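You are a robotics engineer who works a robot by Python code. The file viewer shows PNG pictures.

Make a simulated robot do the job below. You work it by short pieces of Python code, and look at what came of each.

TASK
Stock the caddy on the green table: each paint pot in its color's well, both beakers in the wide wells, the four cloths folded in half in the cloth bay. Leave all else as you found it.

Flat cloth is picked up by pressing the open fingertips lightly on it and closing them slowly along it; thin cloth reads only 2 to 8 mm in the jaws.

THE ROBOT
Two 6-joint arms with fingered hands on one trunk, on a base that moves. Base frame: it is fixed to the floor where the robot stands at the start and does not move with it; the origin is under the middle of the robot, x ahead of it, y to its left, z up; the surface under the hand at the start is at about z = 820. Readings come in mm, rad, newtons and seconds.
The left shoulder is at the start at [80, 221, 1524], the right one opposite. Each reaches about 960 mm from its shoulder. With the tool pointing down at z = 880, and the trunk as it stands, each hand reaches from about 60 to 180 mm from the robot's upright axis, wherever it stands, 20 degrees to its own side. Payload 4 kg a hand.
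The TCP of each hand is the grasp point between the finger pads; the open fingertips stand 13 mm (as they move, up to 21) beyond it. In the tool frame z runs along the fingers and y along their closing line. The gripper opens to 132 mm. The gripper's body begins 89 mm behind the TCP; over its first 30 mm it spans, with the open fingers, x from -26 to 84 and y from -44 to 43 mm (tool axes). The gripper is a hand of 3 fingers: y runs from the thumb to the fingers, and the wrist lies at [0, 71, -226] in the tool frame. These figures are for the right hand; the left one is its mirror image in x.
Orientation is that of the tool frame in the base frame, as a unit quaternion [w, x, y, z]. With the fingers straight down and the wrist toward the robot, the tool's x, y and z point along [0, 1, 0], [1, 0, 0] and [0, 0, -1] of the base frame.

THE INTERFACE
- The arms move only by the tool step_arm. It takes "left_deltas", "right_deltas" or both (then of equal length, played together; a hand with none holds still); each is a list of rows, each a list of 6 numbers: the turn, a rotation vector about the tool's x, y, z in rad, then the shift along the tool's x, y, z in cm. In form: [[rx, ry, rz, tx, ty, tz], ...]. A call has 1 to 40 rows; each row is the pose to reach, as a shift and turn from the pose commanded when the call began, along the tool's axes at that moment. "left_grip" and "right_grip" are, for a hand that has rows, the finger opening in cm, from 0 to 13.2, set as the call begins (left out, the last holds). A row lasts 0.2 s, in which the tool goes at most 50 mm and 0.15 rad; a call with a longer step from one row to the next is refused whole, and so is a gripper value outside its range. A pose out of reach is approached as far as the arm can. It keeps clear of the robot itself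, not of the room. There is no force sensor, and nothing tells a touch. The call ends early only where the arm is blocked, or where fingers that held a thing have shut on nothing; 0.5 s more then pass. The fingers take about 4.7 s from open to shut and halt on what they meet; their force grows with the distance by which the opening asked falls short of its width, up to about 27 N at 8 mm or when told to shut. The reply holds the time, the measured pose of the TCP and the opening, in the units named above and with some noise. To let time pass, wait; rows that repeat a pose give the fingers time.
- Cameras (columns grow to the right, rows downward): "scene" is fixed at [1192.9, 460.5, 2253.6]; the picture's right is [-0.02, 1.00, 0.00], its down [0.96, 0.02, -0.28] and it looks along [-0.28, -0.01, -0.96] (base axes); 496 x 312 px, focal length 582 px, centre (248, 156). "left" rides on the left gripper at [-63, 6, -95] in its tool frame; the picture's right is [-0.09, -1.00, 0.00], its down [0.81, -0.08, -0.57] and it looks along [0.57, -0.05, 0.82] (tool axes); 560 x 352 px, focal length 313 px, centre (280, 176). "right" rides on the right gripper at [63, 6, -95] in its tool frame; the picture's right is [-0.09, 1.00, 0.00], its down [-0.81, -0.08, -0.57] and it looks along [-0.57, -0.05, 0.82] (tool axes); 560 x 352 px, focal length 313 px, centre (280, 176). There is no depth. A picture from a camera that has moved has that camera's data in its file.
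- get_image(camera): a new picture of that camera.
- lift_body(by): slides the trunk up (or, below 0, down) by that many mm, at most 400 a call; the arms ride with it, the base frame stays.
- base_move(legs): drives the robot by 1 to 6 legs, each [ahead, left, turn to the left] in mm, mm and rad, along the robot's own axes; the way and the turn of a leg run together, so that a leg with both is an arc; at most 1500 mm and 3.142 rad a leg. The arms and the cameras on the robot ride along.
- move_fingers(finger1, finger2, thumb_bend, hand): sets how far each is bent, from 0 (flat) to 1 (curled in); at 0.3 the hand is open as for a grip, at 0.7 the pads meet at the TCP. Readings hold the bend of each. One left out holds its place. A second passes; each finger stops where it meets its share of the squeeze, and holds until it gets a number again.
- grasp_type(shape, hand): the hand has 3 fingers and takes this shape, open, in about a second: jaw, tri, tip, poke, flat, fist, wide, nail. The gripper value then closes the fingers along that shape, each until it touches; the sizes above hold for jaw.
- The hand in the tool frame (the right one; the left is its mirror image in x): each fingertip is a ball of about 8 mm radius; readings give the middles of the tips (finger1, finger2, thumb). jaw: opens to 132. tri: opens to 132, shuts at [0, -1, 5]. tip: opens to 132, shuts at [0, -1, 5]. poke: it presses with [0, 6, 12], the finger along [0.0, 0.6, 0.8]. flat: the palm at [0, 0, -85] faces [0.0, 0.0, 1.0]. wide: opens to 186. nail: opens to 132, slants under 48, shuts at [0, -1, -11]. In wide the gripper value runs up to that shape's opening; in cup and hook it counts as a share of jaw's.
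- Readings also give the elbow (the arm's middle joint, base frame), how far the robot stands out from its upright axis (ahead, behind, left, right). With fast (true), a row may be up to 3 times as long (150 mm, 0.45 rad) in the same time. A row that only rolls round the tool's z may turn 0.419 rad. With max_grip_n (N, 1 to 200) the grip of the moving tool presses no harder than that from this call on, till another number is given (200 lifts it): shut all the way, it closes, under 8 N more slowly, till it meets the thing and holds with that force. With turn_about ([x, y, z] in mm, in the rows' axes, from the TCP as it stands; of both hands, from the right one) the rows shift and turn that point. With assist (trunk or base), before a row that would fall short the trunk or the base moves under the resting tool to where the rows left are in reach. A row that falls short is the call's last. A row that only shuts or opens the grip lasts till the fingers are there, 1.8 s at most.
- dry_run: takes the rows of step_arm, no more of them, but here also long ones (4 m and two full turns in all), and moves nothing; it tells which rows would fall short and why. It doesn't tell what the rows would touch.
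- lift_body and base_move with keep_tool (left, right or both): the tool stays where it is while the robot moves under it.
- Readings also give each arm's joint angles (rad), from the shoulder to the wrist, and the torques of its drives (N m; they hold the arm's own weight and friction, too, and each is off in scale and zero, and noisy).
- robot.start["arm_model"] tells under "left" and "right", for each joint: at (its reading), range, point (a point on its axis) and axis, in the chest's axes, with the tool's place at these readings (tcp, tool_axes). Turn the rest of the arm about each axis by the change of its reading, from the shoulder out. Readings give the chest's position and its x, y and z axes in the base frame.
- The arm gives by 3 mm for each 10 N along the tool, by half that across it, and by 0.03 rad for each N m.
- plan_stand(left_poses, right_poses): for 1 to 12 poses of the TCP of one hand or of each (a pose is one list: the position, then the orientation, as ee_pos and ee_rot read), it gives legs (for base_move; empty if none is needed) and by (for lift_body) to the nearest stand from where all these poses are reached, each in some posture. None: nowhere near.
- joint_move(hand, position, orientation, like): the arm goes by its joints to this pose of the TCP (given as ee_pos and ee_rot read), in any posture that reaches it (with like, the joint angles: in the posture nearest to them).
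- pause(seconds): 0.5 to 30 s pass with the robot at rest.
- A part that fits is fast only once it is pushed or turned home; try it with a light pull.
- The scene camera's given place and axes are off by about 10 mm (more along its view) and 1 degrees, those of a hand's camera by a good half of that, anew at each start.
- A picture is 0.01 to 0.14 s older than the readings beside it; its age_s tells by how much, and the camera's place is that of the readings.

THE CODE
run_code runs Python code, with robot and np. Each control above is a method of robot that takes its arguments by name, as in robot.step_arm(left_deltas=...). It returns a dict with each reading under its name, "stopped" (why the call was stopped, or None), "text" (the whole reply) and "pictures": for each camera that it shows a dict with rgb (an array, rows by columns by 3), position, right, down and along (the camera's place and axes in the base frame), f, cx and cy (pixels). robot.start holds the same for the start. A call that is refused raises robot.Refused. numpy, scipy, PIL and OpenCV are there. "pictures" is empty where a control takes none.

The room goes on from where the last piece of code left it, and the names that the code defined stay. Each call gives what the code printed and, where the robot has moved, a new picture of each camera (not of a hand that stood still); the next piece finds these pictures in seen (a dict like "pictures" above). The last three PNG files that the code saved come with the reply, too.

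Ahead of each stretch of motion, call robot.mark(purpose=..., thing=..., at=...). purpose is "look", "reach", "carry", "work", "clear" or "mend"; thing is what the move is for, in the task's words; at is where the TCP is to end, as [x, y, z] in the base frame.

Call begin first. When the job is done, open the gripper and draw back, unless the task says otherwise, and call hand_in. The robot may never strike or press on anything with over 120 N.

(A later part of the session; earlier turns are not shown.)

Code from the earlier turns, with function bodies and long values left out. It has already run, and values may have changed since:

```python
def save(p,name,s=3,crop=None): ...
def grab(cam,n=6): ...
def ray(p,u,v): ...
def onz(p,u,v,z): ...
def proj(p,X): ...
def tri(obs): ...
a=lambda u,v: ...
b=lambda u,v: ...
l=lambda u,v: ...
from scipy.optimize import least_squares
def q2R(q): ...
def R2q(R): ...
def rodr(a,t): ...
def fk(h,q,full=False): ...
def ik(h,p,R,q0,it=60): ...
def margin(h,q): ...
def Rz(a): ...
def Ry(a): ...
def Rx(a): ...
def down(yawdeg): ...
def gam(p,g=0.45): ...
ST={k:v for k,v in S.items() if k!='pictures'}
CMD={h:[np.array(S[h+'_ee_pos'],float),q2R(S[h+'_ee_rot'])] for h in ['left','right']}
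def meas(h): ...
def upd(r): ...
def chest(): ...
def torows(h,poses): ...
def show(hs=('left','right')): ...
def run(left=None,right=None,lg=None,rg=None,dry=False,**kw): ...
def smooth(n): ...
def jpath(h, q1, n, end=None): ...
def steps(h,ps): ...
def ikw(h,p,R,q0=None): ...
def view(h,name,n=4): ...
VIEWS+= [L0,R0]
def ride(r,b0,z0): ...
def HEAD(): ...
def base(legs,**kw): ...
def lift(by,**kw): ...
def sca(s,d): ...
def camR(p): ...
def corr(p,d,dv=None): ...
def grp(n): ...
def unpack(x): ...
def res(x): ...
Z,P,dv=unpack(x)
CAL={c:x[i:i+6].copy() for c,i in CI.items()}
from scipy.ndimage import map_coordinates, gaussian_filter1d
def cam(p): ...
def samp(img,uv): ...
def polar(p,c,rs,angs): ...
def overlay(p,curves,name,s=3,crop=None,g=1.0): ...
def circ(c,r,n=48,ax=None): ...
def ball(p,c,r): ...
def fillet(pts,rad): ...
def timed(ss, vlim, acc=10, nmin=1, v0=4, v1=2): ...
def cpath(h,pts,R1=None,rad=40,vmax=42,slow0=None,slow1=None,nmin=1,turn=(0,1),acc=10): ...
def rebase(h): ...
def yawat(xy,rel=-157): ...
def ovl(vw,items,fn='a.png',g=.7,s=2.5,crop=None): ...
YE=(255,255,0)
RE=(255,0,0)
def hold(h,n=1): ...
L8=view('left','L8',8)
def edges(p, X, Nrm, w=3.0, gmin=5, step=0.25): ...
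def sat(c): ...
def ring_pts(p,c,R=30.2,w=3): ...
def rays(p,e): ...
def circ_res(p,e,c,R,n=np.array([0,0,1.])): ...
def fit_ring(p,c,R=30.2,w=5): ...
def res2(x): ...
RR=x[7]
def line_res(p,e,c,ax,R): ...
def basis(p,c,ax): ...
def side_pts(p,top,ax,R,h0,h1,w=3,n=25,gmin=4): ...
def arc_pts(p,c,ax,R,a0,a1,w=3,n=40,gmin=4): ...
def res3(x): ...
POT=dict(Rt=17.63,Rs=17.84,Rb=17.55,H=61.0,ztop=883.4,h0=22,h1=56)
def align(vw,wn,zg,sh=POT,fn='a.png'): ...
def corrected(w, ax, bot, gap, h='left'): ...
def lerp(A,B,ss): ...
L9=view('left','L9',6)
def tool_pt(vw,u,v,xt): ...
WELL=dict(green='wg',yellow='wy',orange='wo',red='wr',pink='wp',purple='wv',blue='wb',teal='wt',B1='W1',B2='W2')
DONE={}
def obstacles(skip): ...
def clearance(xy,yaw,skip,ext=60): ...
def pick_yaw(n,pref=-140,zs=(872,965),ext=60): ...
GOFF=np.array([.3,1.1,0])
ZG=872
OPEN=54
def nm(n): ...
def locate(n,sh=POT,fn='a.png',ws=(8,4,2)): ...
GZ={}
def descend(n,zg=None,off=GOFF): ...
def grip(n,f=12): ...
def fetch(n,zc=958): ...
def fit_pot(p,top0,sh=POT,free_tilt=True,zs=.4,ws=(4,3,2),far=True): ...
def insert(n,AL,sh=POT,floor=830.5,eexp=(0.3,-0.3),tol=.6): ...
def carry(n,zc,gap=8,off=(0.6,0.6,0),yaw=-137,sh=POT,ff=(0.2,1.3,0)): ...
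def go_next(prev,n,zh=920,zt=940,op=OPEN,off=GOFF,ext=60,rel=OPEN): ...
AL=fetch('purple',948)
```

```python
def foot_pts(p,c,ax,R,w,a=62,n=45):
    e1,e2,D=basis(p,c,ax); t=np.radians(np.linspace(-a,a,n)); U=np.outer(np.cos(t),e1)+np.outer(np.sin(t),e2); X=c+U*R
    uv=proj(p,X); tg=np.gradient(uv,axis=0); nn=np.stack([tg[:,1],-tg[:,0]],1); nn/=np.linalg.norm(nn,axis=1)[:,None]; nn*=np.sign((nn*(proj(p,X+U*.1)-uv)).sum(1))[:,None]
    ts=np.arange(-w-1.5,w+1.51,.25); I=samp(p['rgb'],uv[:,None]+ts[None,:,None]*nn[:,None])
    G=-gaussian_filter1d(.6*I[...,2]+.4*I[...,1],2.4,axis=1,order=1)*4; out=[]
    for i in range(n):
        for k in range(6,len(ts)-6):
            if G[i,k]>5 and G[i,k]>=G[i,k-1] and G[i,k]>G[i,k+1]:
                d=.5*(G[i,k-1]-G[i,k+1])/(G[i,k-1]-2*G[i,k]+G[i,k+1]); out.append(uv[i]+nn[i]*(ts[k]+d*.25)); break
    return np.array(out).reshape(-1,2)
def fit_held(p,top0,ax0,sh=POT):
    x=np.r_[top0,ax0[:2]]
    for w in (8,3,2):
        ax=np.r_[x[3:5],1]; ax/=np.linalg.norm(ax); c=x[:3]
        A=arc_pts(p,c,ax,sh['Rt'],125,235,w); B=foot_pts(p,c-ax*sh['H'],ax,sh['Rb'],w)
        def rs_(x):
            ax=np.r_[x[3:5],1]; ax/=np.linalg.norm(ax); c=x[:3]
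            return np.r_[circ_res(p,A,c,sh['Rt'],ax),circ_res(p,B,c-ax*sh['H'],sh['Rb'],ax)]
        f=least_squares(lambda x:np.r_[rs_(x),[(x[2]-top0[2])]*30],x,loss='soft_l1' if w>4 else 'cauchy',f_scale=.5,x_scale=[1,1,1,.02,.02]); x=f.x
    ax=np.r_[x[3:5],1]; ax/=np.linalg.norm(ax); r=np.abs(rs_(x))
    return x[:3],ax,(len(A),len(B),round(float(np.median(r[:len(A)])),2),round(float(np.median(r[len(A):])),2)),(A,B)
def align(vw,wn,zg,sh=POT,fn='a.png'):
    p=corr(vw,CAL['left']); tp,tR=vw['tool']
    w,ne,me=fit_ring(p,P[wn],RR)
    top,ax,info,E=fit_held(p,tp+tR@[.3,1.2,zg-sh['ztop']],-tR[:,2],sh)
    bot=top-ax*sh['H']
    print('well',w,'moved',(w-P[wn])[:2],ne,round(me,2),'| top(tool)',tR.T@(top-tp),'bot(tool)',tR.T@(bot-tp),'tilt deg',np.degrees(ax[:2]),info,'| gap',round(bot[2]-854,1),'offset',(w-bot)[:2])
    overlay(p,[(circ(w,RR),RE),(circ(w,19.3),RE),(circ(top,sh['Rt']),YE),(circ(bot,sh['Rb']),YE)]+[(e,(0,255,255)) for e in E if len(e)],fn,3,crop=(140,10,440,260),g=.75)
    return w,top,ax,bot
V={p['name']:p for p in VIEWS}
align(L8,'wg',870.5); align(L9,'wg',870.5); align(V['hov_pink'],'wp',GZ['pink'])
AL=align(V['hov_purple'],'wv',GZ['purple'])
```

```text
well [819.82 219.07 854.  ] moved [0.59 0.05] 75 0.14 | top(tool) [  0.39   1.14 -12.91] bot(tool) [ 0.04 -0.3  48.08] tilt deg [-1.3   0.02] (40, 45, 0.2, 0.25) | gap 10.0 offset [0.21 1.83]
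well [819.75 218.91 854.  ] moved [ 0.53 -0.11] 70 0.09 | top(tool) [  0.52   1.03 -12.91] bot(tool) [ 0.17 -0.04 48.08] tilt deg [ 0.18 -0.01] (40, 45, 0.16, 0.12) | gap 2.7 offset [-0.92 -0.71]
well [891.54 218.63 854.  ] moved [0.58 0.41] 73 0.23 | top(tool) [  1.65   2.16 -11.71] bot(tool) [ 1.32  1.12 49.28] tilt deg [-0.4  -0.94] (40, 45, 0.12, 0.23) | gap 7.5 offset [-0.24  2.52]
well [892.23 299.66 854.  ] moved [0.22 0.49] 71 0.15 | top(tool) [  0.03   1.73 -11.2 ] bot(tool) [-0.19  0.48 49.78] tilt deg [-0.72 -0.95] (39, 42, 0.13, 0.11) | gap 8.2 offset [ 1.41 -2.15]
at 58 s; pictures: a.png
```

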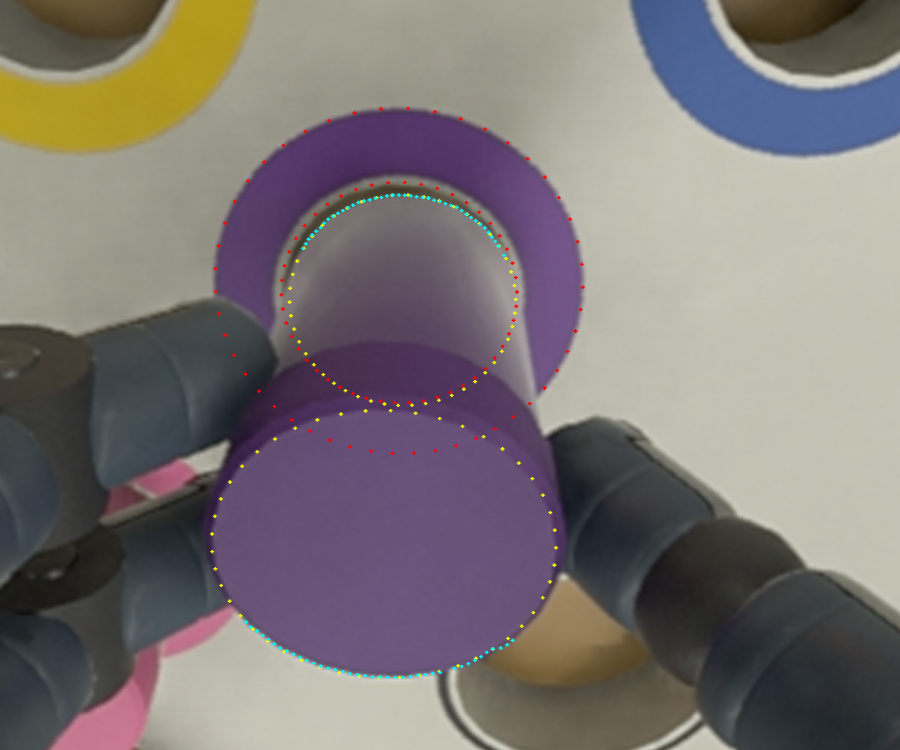

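```python
def insert(n,AL,sh=POT,floor=831.8,tol=.6):
    w,top,ax,bot=AL; tp,tR=meas('left'); bt=tR.T@(bot-tp)
    B=corrected(w,ax,bot,2.5)
    robot.mark(purpose='carry',thing=nm(n),at=[float(B[0][0]),float(B[0][1]),float(B[0][2]-25)])
    run(lerp(CMD['left'],B,[.6,1]))
    tp,tR=meas('left'); bot=tp+tR@bt; o=(w-bot)[:2]; print('left over',o,'gap',round(bot[2]-854,1))
    if np.linalg.norm(o)>2.5: print('too far off'); return False
    A=tuple(CMD['left']); s=np.r_[o*.8,0] if np.linalg.norm(o)>tol else np.zeros(3); gap=bot[2]-854; e0=tp[2]-A[0][2]
    run([(A[0]+s-[0,0,d],A[1]) for d in (0.8,4,gap+7)]); e=meas('left')[0]-CMD['left'][0]; print('in 7 mm, err',e,'tq',ST['left_joint torques'][1])
    if e[2]-e0>2.0: print('on the rim?'); return False
    A=tuple(CMD['left']); D=854-7-floor+0.7
    run([(A[0]-[0,0,D*f],A[1]) for f in (.4,.8,1)]); show(['left']); print('tq',ST['left_joint torques'][1],'rise',meas('left')[0][2]-GZ[n])
    return meas('left')[0][2]-GZ[n]<11.5
if insert('purple',AL):
    go_next('purple','blue'); print(locate('blue'))
```

```text
left over [-0.9  -0.48] gap 2.4
in 7 mm, err [-0.25  0.6   0.27] tq 23.25
left pos [893.6 299.9 881.8] err [0.05 0.3  1.07] roterr(mrad) [-1. -3. -0.] open 28.2 q [-0.54  0.74  1.1  -0.64 -1.6  -1.96]
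t 60.5 base [226.9, 350.3, 0.004] chest [231.9, 348.2, 1308.7]
tq 22.11 rise 9.599999999999909
yaw -141 clear 69 margin 0.58 open 51.9 dt 1.1
left pos [1029.1  582.4  920. ] err [0.11 0.38 0.  ] roterr(mrad) [-0. -0.  3.] open 53.7 q [-0.06  0.92  0.86 -0.47 -1.26 -2.38]
t 65.5 base [226.9, 350.3, 0.006] chest [232.6, 349.3, 1308.6]
blue at [1028.15  580.43  883.41] moved [-0.17  0.34] (36, 46, 40, 0.24) in tool [ 0.92  1.98 36.59]
True
at 66 s; pictures: scene, left, a.png
```

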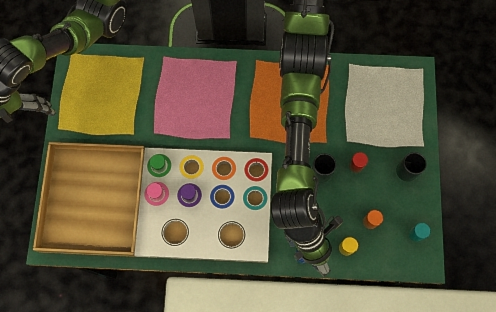

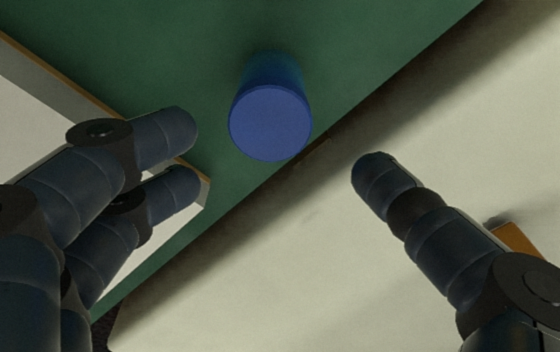

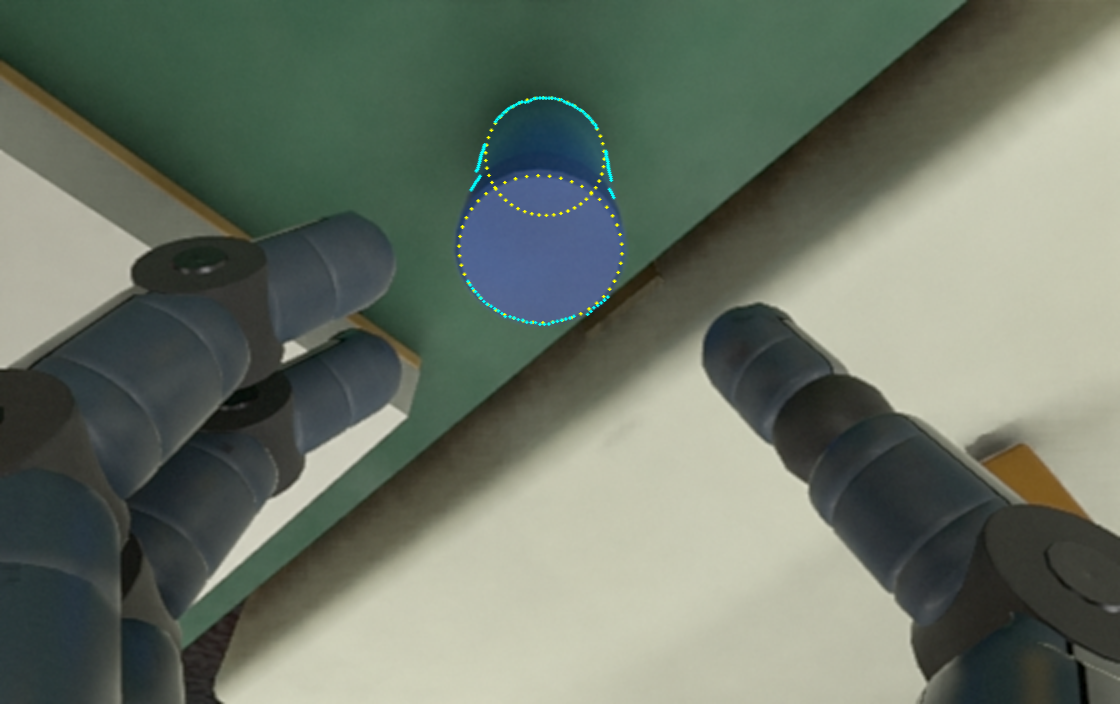

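```python
carry.__defaults__=(9,(0.4,0.5,0),-137,POT,(0.3,0.4,0))
def good(AL,n):
    if AL is None: return False
    w,top,ax,bot=AL; return np.linalg.norm((w-bot)[:2])<4 and np.degrees(np.linalg.norm(ax[:2]))<2.5 and np.linalg.norm((w-P[WELL[n]])[:2])<1.5
def cycle(n,nxt,zc=948,**kw):
    global AL
    AL=fetch(n,zc)
    if not good(AL,n): print('not lined up: look'); return
    if insert(n,AL) and nxt:
        go_next(n,nxt,**kw); print(locate(nxt,fn='c.png'))
cycle('blue','teal')
```

```text
left pos [1029.1  581.2  872.4] err [ 0.28 -0.16  0.4 ] roterr(mrad) [-0. -0.  3.] open 53.7 q [-0.06  0.92  0.73 -0.49 -1.14 -2.32]
t 67.0 base [226.9, 350.3, 0.006] chest [232.6, 349.3, 1308.6]
blue at [1028.33  580.77  883.4 ] moved [0.18 0.34] (40, 49, 40, 0.22) in tool [ -0.16   0.87 -11.  ]
open 29.7 [[-12.5, 22.4, 5.2], [11.7, 22.1, 5.4], [0.2, -22.6, 4.1]]
left pos [892.  380.9 912.8] err [-1.37 -0.35  0.1 ] roterr(mrad) [-2.  1. -2.] open 29.7 q [-0.43  0.64  1.36 -0.64 -1.66 -2.15]
t 72.3 base [226.8, 350.3, 0.004] chest [232.1, 348.6, 1308.6]
well [893.15 380.45 854.  ] moved [0.17 0.23] 73 0.14 | top(tool) [  0.58   1.44 -11.31] bot(tool) [ 0.41  0.19 49.68] tilt deg [-0.7  -0.81] (40, 45, 0.16, 0.27) | gap 9.1 offset [1.05 0.07]
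left over [-0.37 -0.5 ] gap 2.6
in 7 mm, err [-0.64 -0.22  0.66] tq 21.84
left pos [893.7 381.4 881.4] err [-1.04 -0.22  0.86] roterr(mrad) [ 6. -2. -1.] open 29.7 q [-0.42  0.62  1.3  -0.62 -1.6  -2.1 ]
t 75.2 base [226.9, 350.3, 0.006] chest [231.9, 348.6, 1308.7]
tq 21.29 rise 9.299999999999955
yaw -138 clear 36 margin 0.21 open 53.7 dt 1.4
left pos [964.9 862.3 919.8] err [-0.56  0.72 -0.2 ] roterr(mrad) [ 3.  3. -3.] open 53.7 q [ 0.38  0.86  0.98 -0.24 -1.18 -2.78]
t 81.2 base [226.8, 350.3, 0.006] chest [232.3, 350.3, 1308.6]
teal at [965.26 860.15 883.43] moved [0.42 0.53] (40, 50, 40, 0.22) in tool [ 2.    1.17 36.37]
True
at 81 s; pictures: scene, left, b.png, a.png, c.png
```

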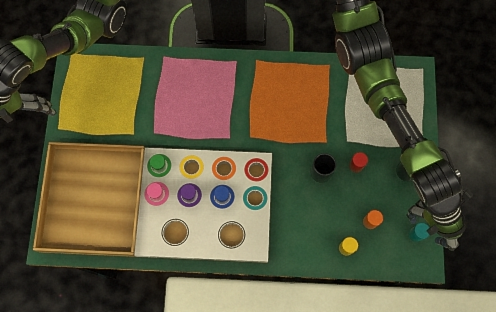

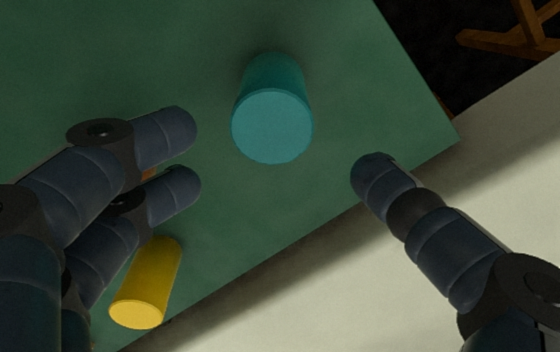

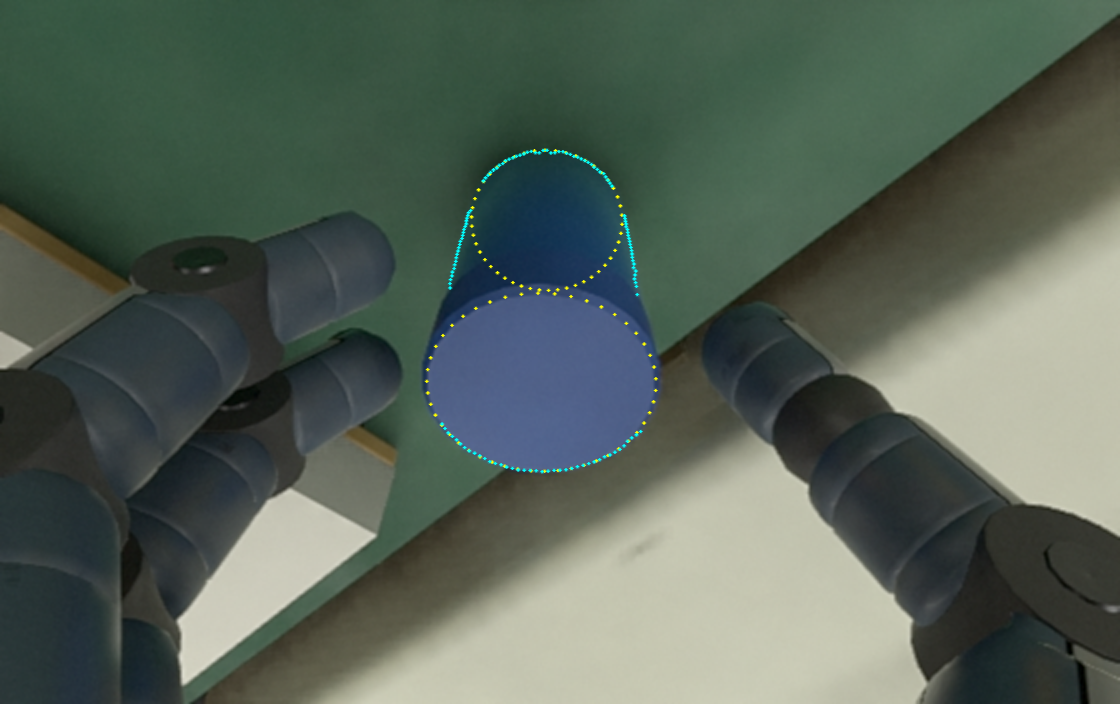

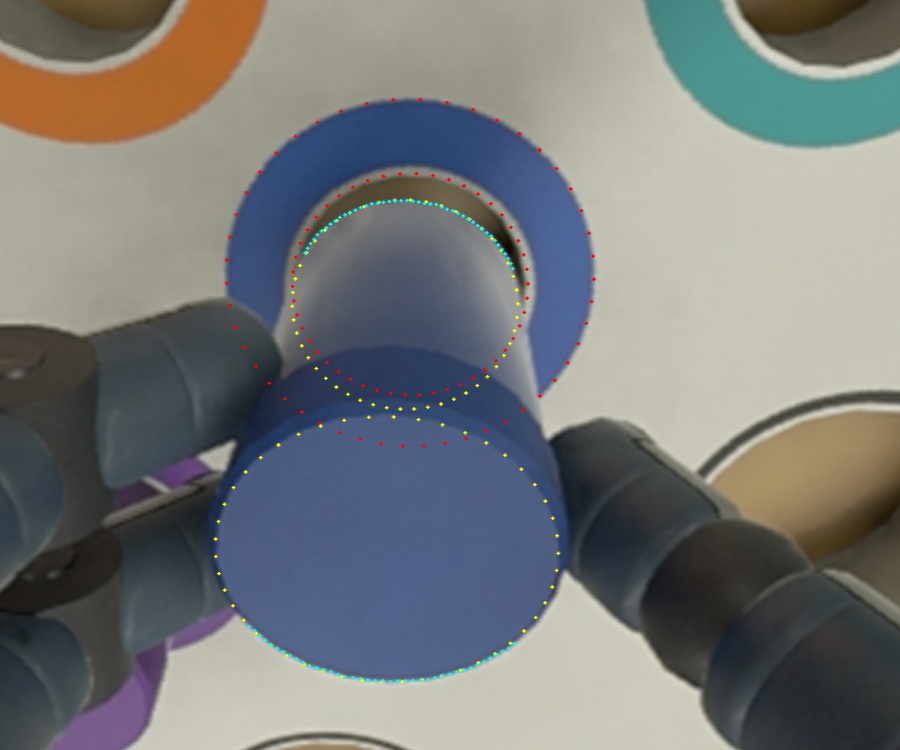

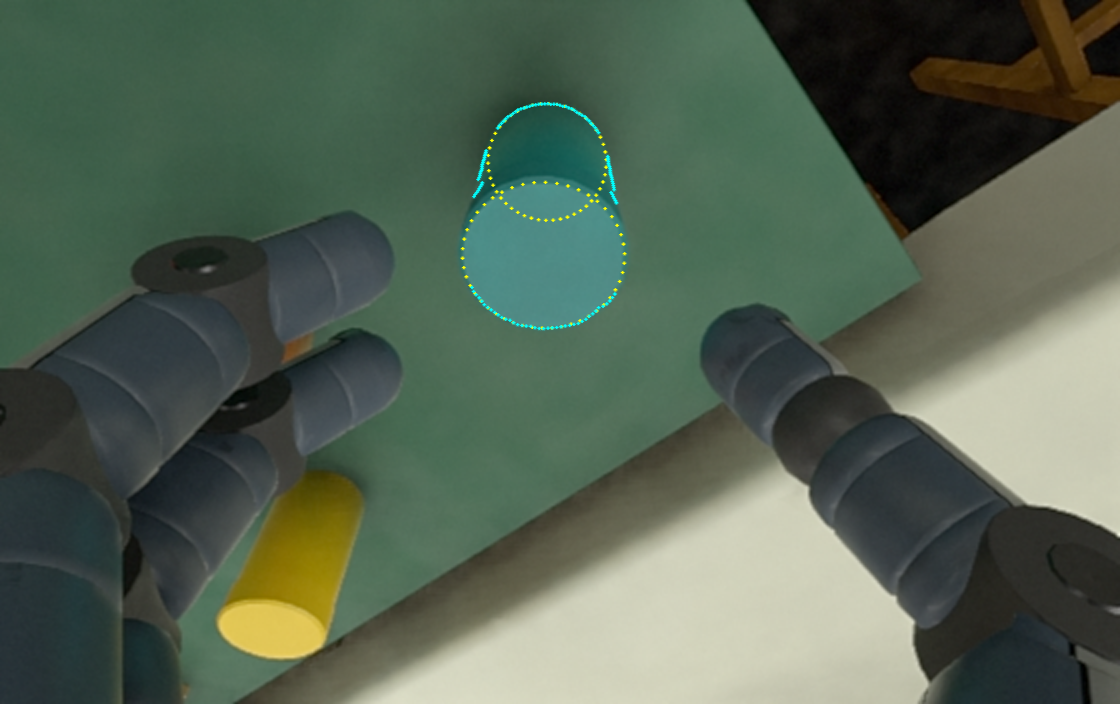

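```python
cycle('teal','yellow',zc=953)
```

```text
left pos [966.7 860.5 872.7] err [ 0.83 -0.61  0.7 ] roterr(mrad) [ 3.  3. -3.] open 53.7 q [ 0.37  0.85  0.86 -0.26 -1.06 -2.74]
t 82.7 base [226.9, 350.3, 0.006] chest [232.4, 350.3, 1308.6]
teal at [965.2  860.14 883.35] moved [-0.06 -0.02] (40, 50, 40, 0.23) in tool [ -0.78   1.36 -10.65]
open 30.1 [[-12.2, 23.5, 5.2], [12.7, 21.4, 4.7], [-0.1, -23.3, 3.0]]
left pos [893.3 461.1 913.1] err [-0.96 -1.21 -0.1 ] roterr(mrad) [-0.  4. -2.] open 30.4 q [-0.29  0.57  1.49 -0.59 -1.64 -2.28]
t 89.3 base [226.9, 350.3, 0.006] chest [232.1, 348.8, 1308.6]
well [894.   461.59 854.  ] moved [0.13 0.31] 74 0.2 | top(tool) [ -0.08   0.69 -10.81] bot(tool) [ 0.36 -0.57 50.18] tilt deg [-0.9  -0.49] (38, 45, 0.17, 0.3) | gap 8.9 offset [0.26 0.38]
left over [-0.47 -0.98] gap 2.3
in 7 mm, err [-0.93  0.07 -0.16] tq 21.2
left pos [894.2 462.7 882. ] err [-0.73  0.37  0.44] roterr(mrad) [ 1. -2. -2.] open 30.8 q [-0.29  0.55  1.43 -0.57 -1.58 -2.24]
t 92.4 base [226.9, 350.3, 0.004] chest [232.0, 348.8, 1308.7]
tq 19.92 rise 9.399999999999977
yaw -141 clear 49 margin 0.4 open 53.7 dt 1.3
left pos [1004.6  690.3  919.6] err [-0.54  0.69 -0.4 ] roterr(mrad) [ 1.  2. -1.] open 53.7 q [ 0.11  0.84  1.01 -0.37 -1.26 -2.57]
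t 96.6 base [226.8, 350.3, 0.006] chest [232.4, 349.6, 1308.6]
yellow at [1005.42  688.64  883.52] moved [0.94 0.96] (40, 50, 40, 0.35) in tool [ 1.88  0.38 36.08]
True
at 97 s; pictures: scene, left, b.png, a.png, c.png
```

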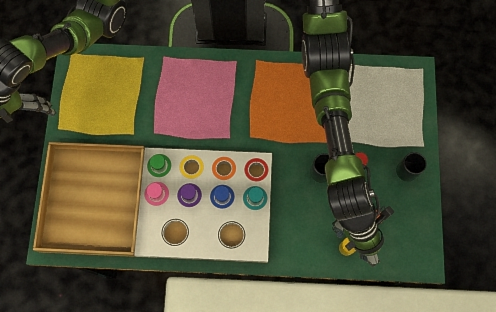

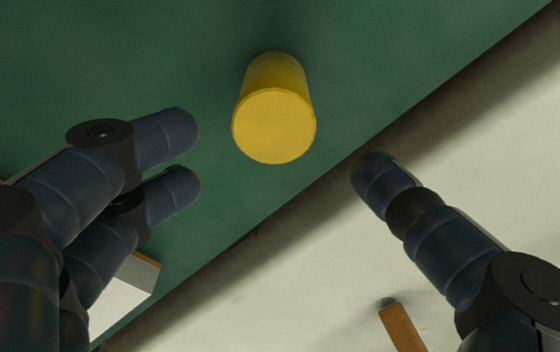

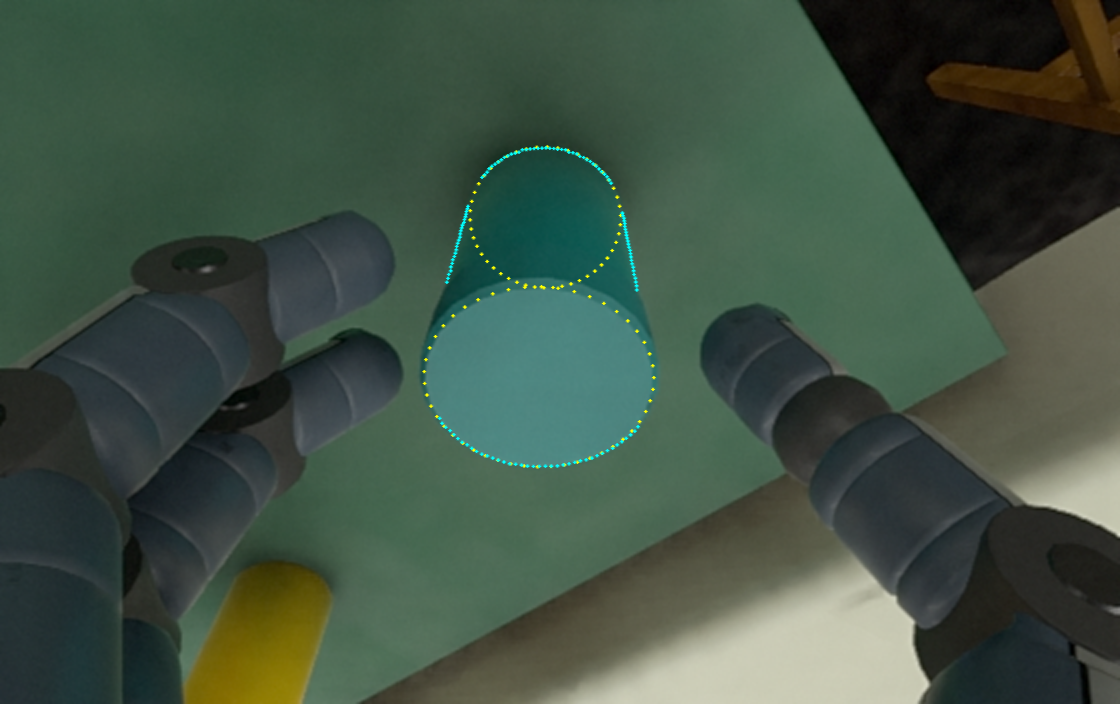

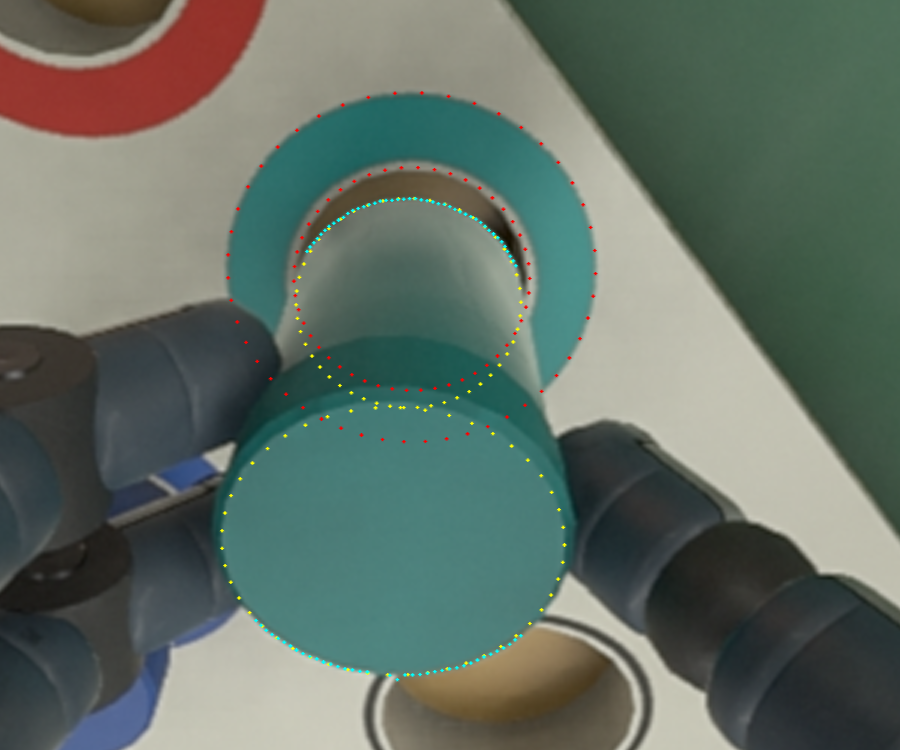

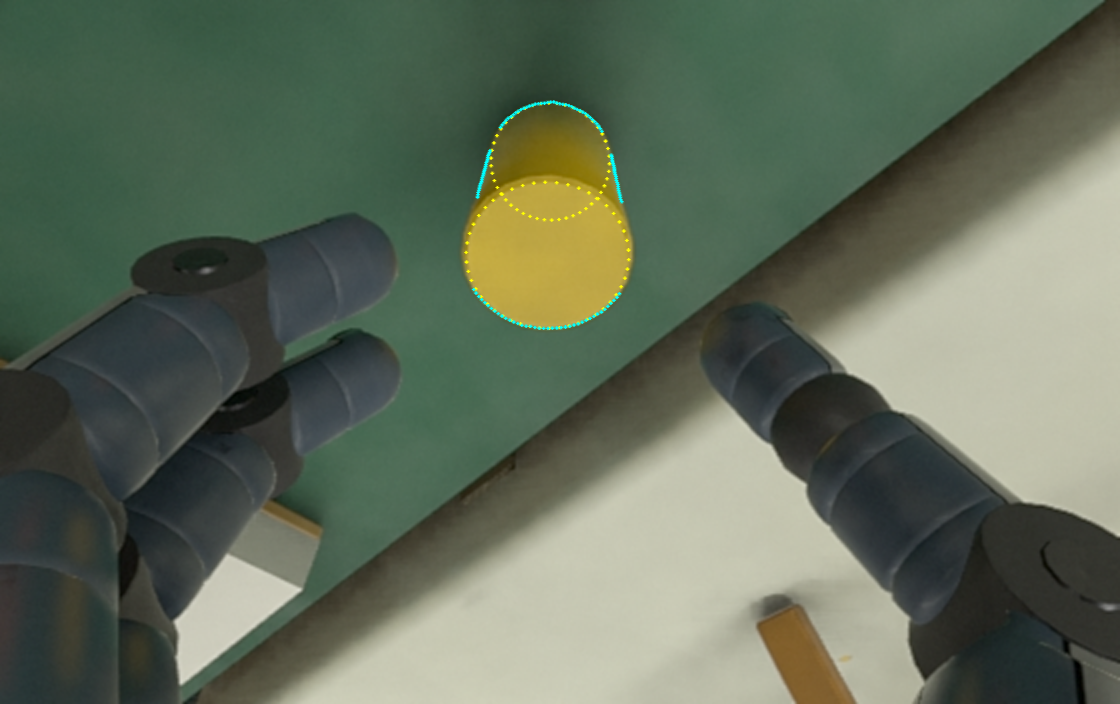

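```python
carry.__defaults__=(9,(0.4,0.3,0),-145,POT,(0.6,0.4,0))
cycle('yellow','orange',zc=960)
```

```text
left pos [1006.7  689.3  871.7] err [ 0.61 -0.26 -0.3 ] roterr(mrad) [ 1.  2. -1.] open 53.7 q [ 0.11  0.83  0.9  -0.39 -1.14 -2.52]
t 98.3 base [226.9, 350.3, 0.006] chest [232.5, 349.6, 1308.6]
yellow at [1005.36  688.49  883.54] moved [-0.06 -0.15] (40, 50, 40, 0.33) in tool [ -0.23   1.56 -11.83]
open 30.4 [[-12.1, 24.5, 5.8], [12.1, 23.0, 4.7], [0.3, -22.4, 4.2]]
left pos [820.  299.9 913.1] err [-0.65 -0.91  0.2 ] roterr(mrad) [-4. -3. -0.] open 29.9 q [-0.61  0.55  1.52 -0.65 -1.74 -2.15]
t 105.8 base [226.9, 350.3, 0.006] chest [231.8, 348.3, 1308.6]
well [820.44 300.32 854.  ] moved [0.41 0.41] 77 0.17 | top(tool) [  1.19   2.16 -11.1 ] bot(tool) [-0.18  0.97 49.87] tilt deg [-0.33 -1.49] (40, 45, 0.14, 0.28) | gap 9.2 offset [1.21 1.01]
left over [-0.17 -1.57] gap 2.8
in 7 mm, err [-0.7  -0.26  0.12] tq 19.5
left pos [821.4 301.8 881.6] err [-0.6  -0.06  1.12] roterr(mrad) [ 0.  1. -0.] open 29.3 q [-0.59  0.52  1.48 -0.62 -1.67 -2.11]
t 108.8 base [226.9, 350.3, 0.006] chest [231.7, 348.3, 1308.7]
tq 18.49 rise 9.300000000000068
yaw -141 clear 63 margin 0.25 open 50.8 dt 1.0
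left pos [938.2 751.  920.1] err [-0.05  0.94  0.1 ] roterr(mrad) [ 2. -1. -1.] open 53.5 q [ 0.23  0.67  1.34 -0.29 -1.36 -2.73]
t 114.2 base [226.9, 350.3, 0.006] chest [232.2, 349.9, 1308.6]
orange at [938.59 748.47 883.48] moved [1.01 0.33] (40, 49, 40, 0.26) in tool [ 2.25  1.35 36.62]
True
at 114 s; pictures: scene, left, b.png, a.png, c.png
```

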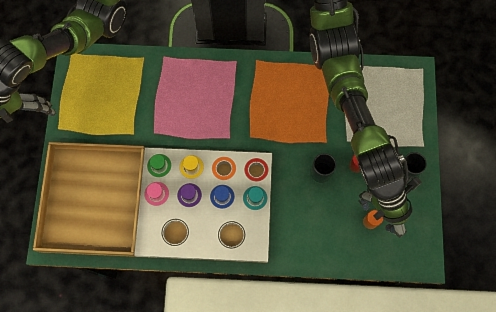

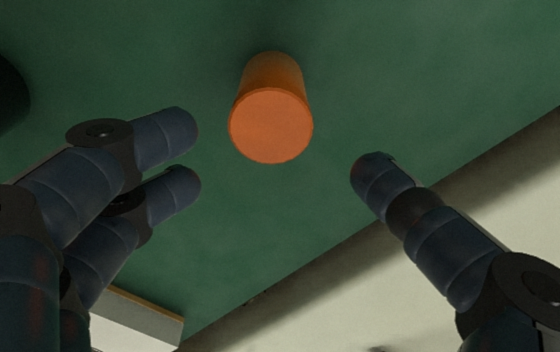

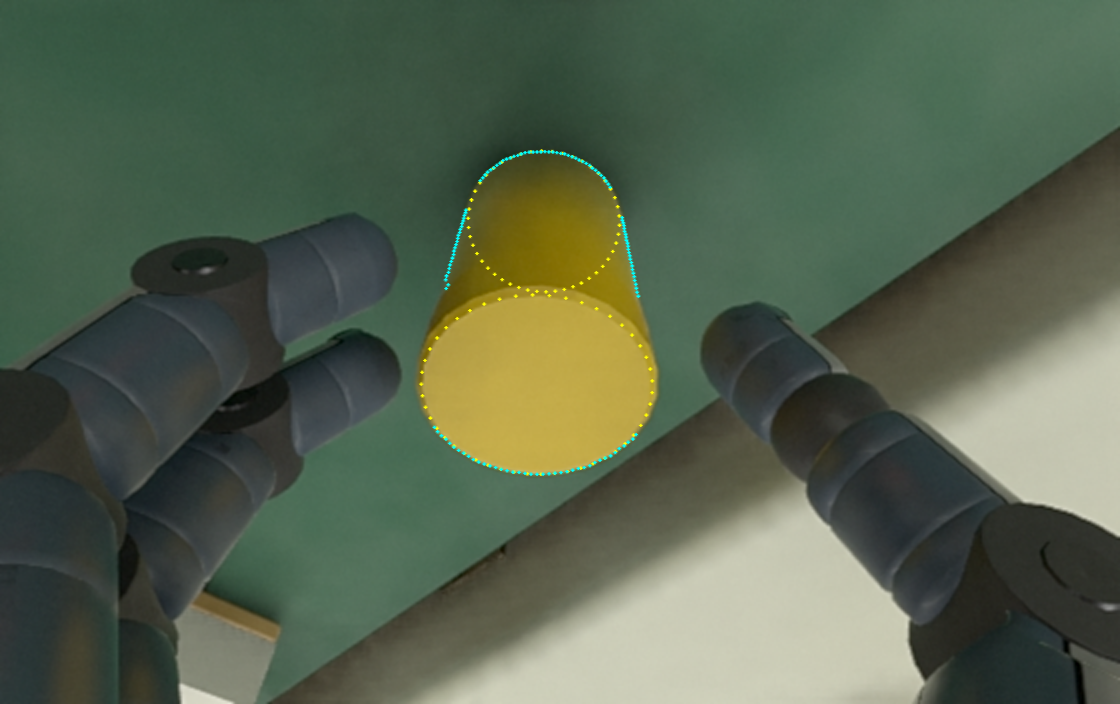

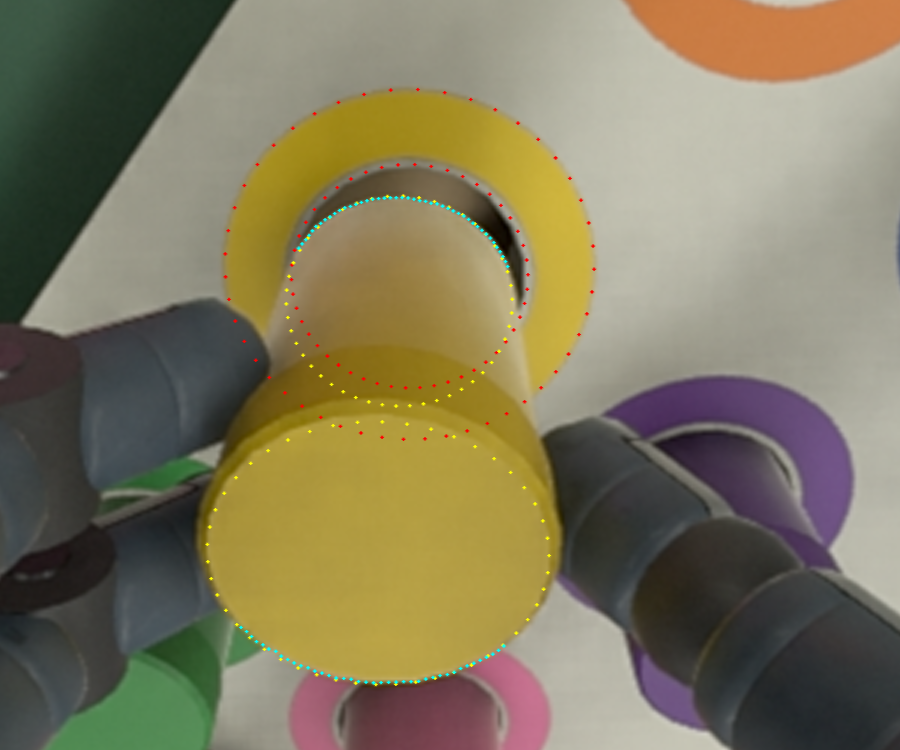

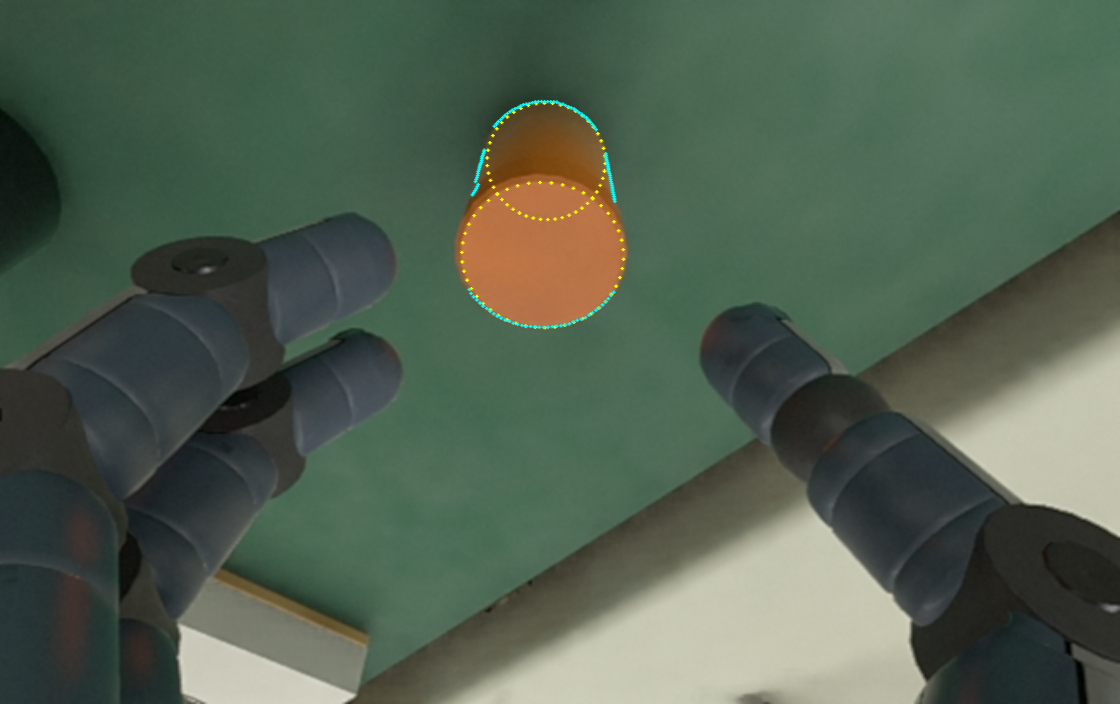

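```python
cycle('orange','red',zc=958,zt=945,zh=924)
```

```text
left pos [939.4 747.6 871.6] err [ 0.14 -1.79 -0.4 ] roterr(mrad) [ 2. -1. -1.] open 53.5 q [ 0.22  0.63  1.26 -0.3  -1.25 -2.69]
t 115.8 base [226.9, 350.3, 0.006] chest [232.1, 349.9, 1308.6]
orange at [937.97 748.76 883.43] moved [-0.62  0.29] (40, 50, 40, 0.19) in tool [ -1.81   0.36 -11.82]
open 28.6 [[-12.0, 24.5, 5.5], [11.7, 21.4, 5.3], [0.2, -22.3, 3.8]]
left pos [821.  381.4 912. ] err [-0.65 -0.54 -0.  ] roterr(mrad) [-4.  0. -0.] open 28.6 q [-0.47  0.45  1.68 -0.61 -1.72 -2.29]
t 122.3 base [226.9, 350.3, 0.006] chest [231.7, 348.6, 1308.6]
well [821.13 381.34 854.  ] moved [0.1 0.3] 75 0.18 | top(tool) [ -1.41   1.27 -12.01] bot(tool) [-1.42 -0.05 48.97] tilt deg [-1.   -0.46] (38, 45, 0.14, 0.32) | gap 9.0 offset [ 0.91 -1.04]
left over [ 0.1  -1.99] gap 3.3
in 7 mm, err [-0.6   0.79  0.58] tq 17.9
left pos [823.  380.4 881.1] err [-0.5   0.69  1.88] roterr(mrad) [-2. -1. -0.] open 28.8 q [-0.47  0.43  1.62 -0.59 -1.66 -2.24]
t 125.2 base [226.9, 350.3, 0.004] chest [231.5, 348.5, 1308.7]
tq 16.48 rise 9.700000000000045
yaw -138 clear 31 margin 0.22 open 51.5 dt 1.1
left pos [795.1 718.  925. ] err [-0.33  0.48  1.  ] roterr(mrad) [-1. -2. -3.] open 53.5 q [ 0.22  0.32  1.93 -0.31 -1.62 -2.76]
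t 130.6 base [226.9, 350.3, 0.006] chest [231.5, 349.7, 1308.6]
red at [795.27 715.26 883.49] moved [ 0.45 -0.3 ] (40, 50, 40, 0.35) in tool [ 2.08  1.73 41.51]
True
at 131 s; pictures: scene, left, b.png, a.png, c.png
```

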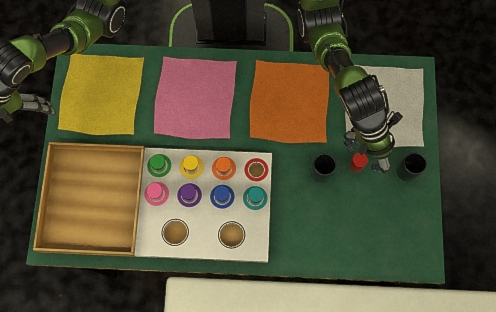

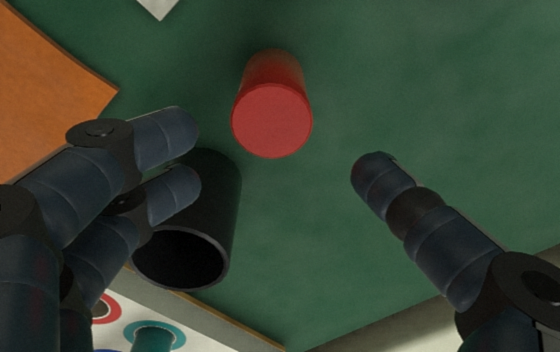

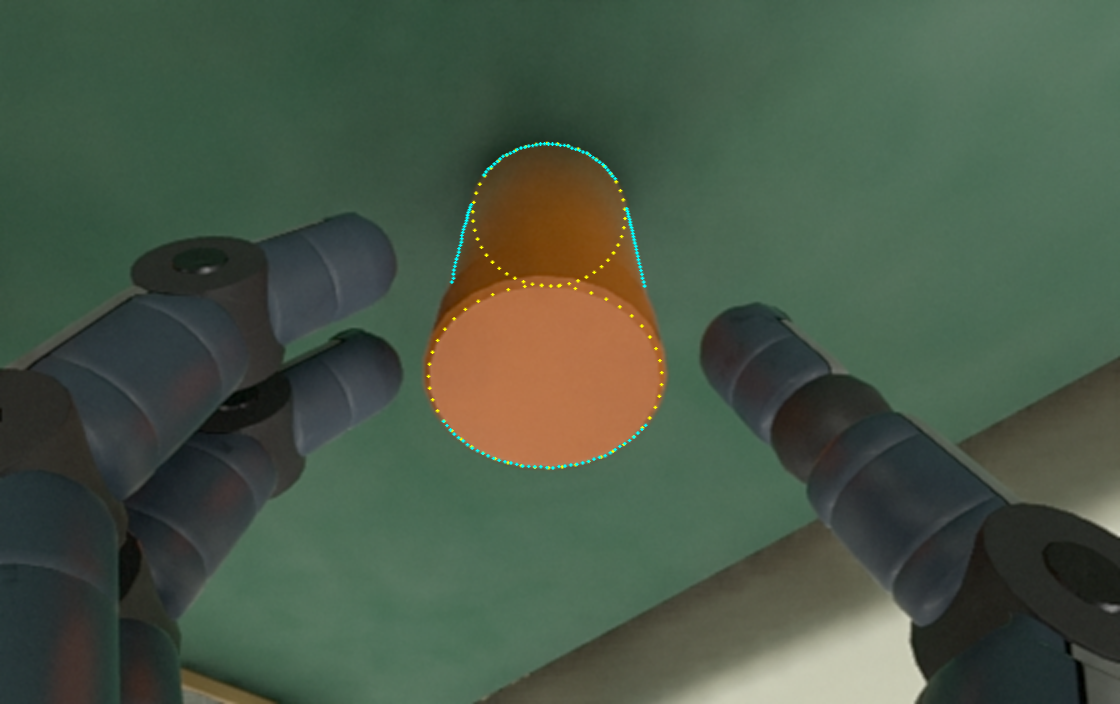

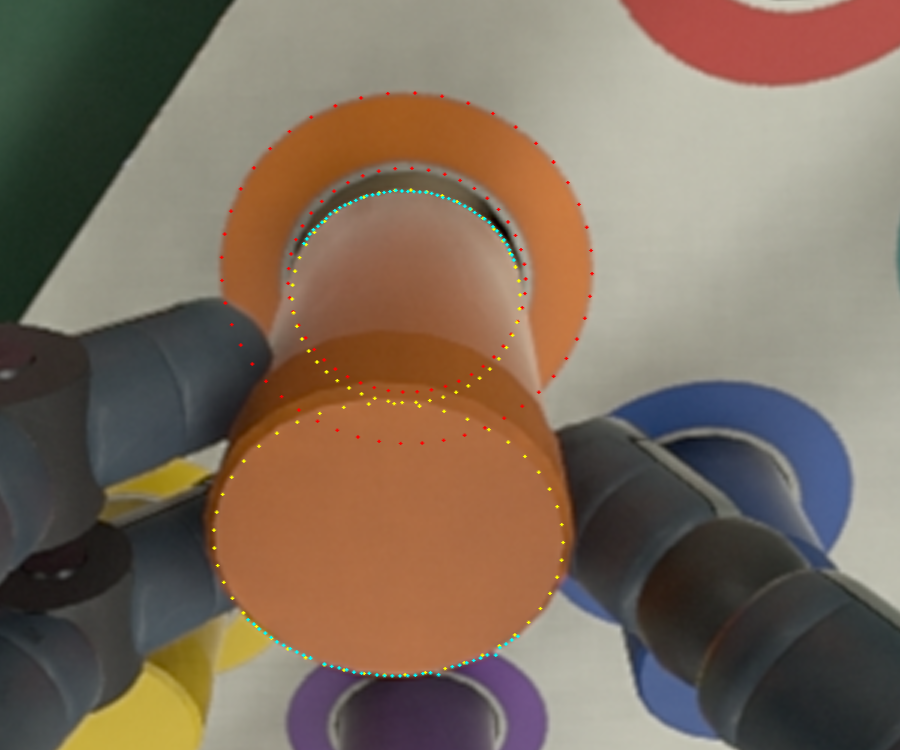

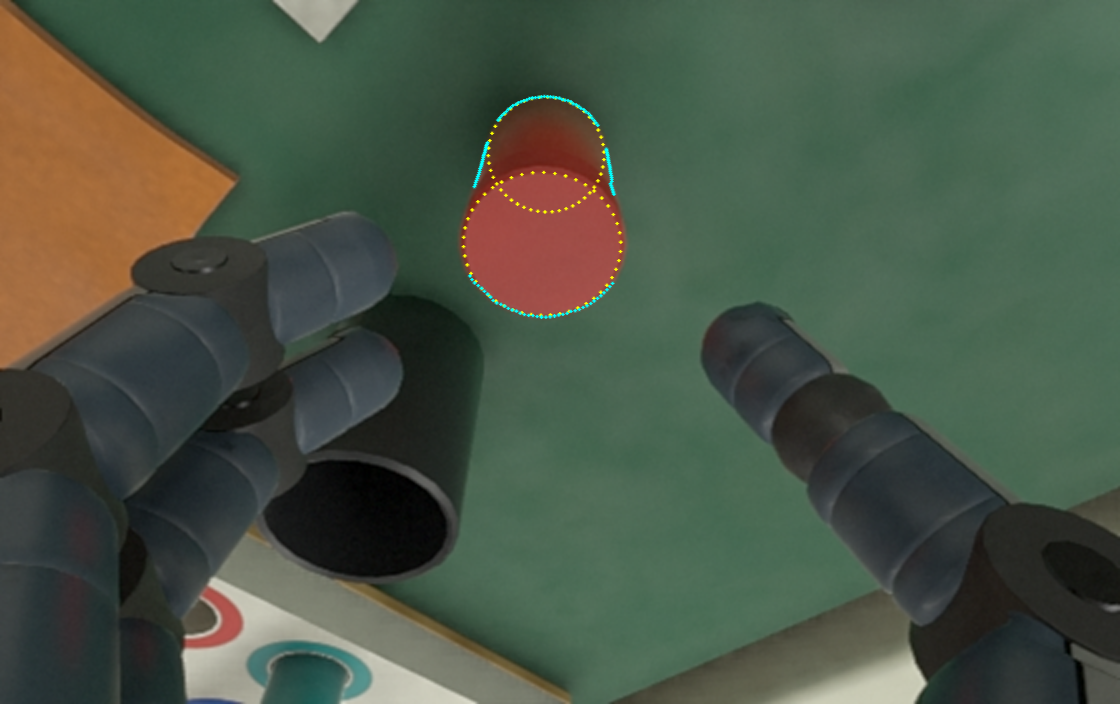

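```python
cycle('red',None,zc=968)
if meas('left')[0][2]-GZ['red']<11.5 and np.linalg.norm(meas('left')[0][:2]-P['wr'][:2])<6:
    ZG=886
    go_next('red','B1',zh=935,zt=950,op=74,off=np.array([0,.7,0]),ext=66)
    vw=view('left','locB1',6); save(gam(vw,.6),'a.png',2.5)
```

```text
left pos [796.1 716.  871.8] err [ 0.21 -0.22 -0.2 ] roterr(mrad) [-2.  1. -3.] open 53.5 q [ 0.22  0.26  1.85 -0.32 -1.48 -2.71]
t 132.2 base [226.9, 350.3, 0.006] chest [231.4, 349.7, 1308.6]
red at [795.29 715.59 883.49] moved [0.02 0.33] (40, 48, 40, 0.21) in tool [ -0.23   0.9  -11.69]
open 28.2 [[-11.8, 22.7, 5.5], [11.9, 20.1, 6.6], [-0.4, -23.7, 4.0]]
left pos [821.9 463.7 912.3] err [-0.74  0.7   0.3 ] roterr(mrad) [2. 4. 1.] open 28.4 q [-0.32  0.38  1.79 -0.55 -1.69 -2.42]
t 138.5 base [226.9, 350.3, 0.006] chest [231.7, 348.9, 1308.6]
well [822.   462.38 854.  ] moved [-0.02  0.28] 72 0.11 | top(tool) [  0.26   0.86 -12.  ] bot(tool) [-0.9  -0.02 48.98] tilt deg [ 0.15 -1.47] (40, 43, 0.18, 0.22) | gap 9.3 offset [ 0.78 -2.16]
left over [-0.29 -0.11] gap 2.1
in 7 mm, err [-0.39  0.7   0.43] tq 16.21
left pos [823.  462.2 880.8] err [-0.29  0.1   0.63] roterr(mrad) [3. 3. 1.] open 28.6 q [-0.31  0.35  1.75 -0.52 -1.62 -2.37]
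t 141.9 base [226.9, 350.3, 0.006] chest [231.5, 348.8, 1308.7]
tq 15.51 rise 9.399999999999977
yaw -141 clear 95 margin 0.27 open 53.7 dt 1.3
left pos [815.7 628.2 935.3] err [-0.34  0.76  0.3 ] roterr(mrad) [-5.  3. -3.] open 72.8 q [ 0.03  0.36  1.92 -0.4  -1.68 -2.66]
t 145.9 base [226.8, 350.3, 0.006] chest [231.6, 349.4, 1308.7]
at 146 s; pictures: scene, left, b.png, a.png
```

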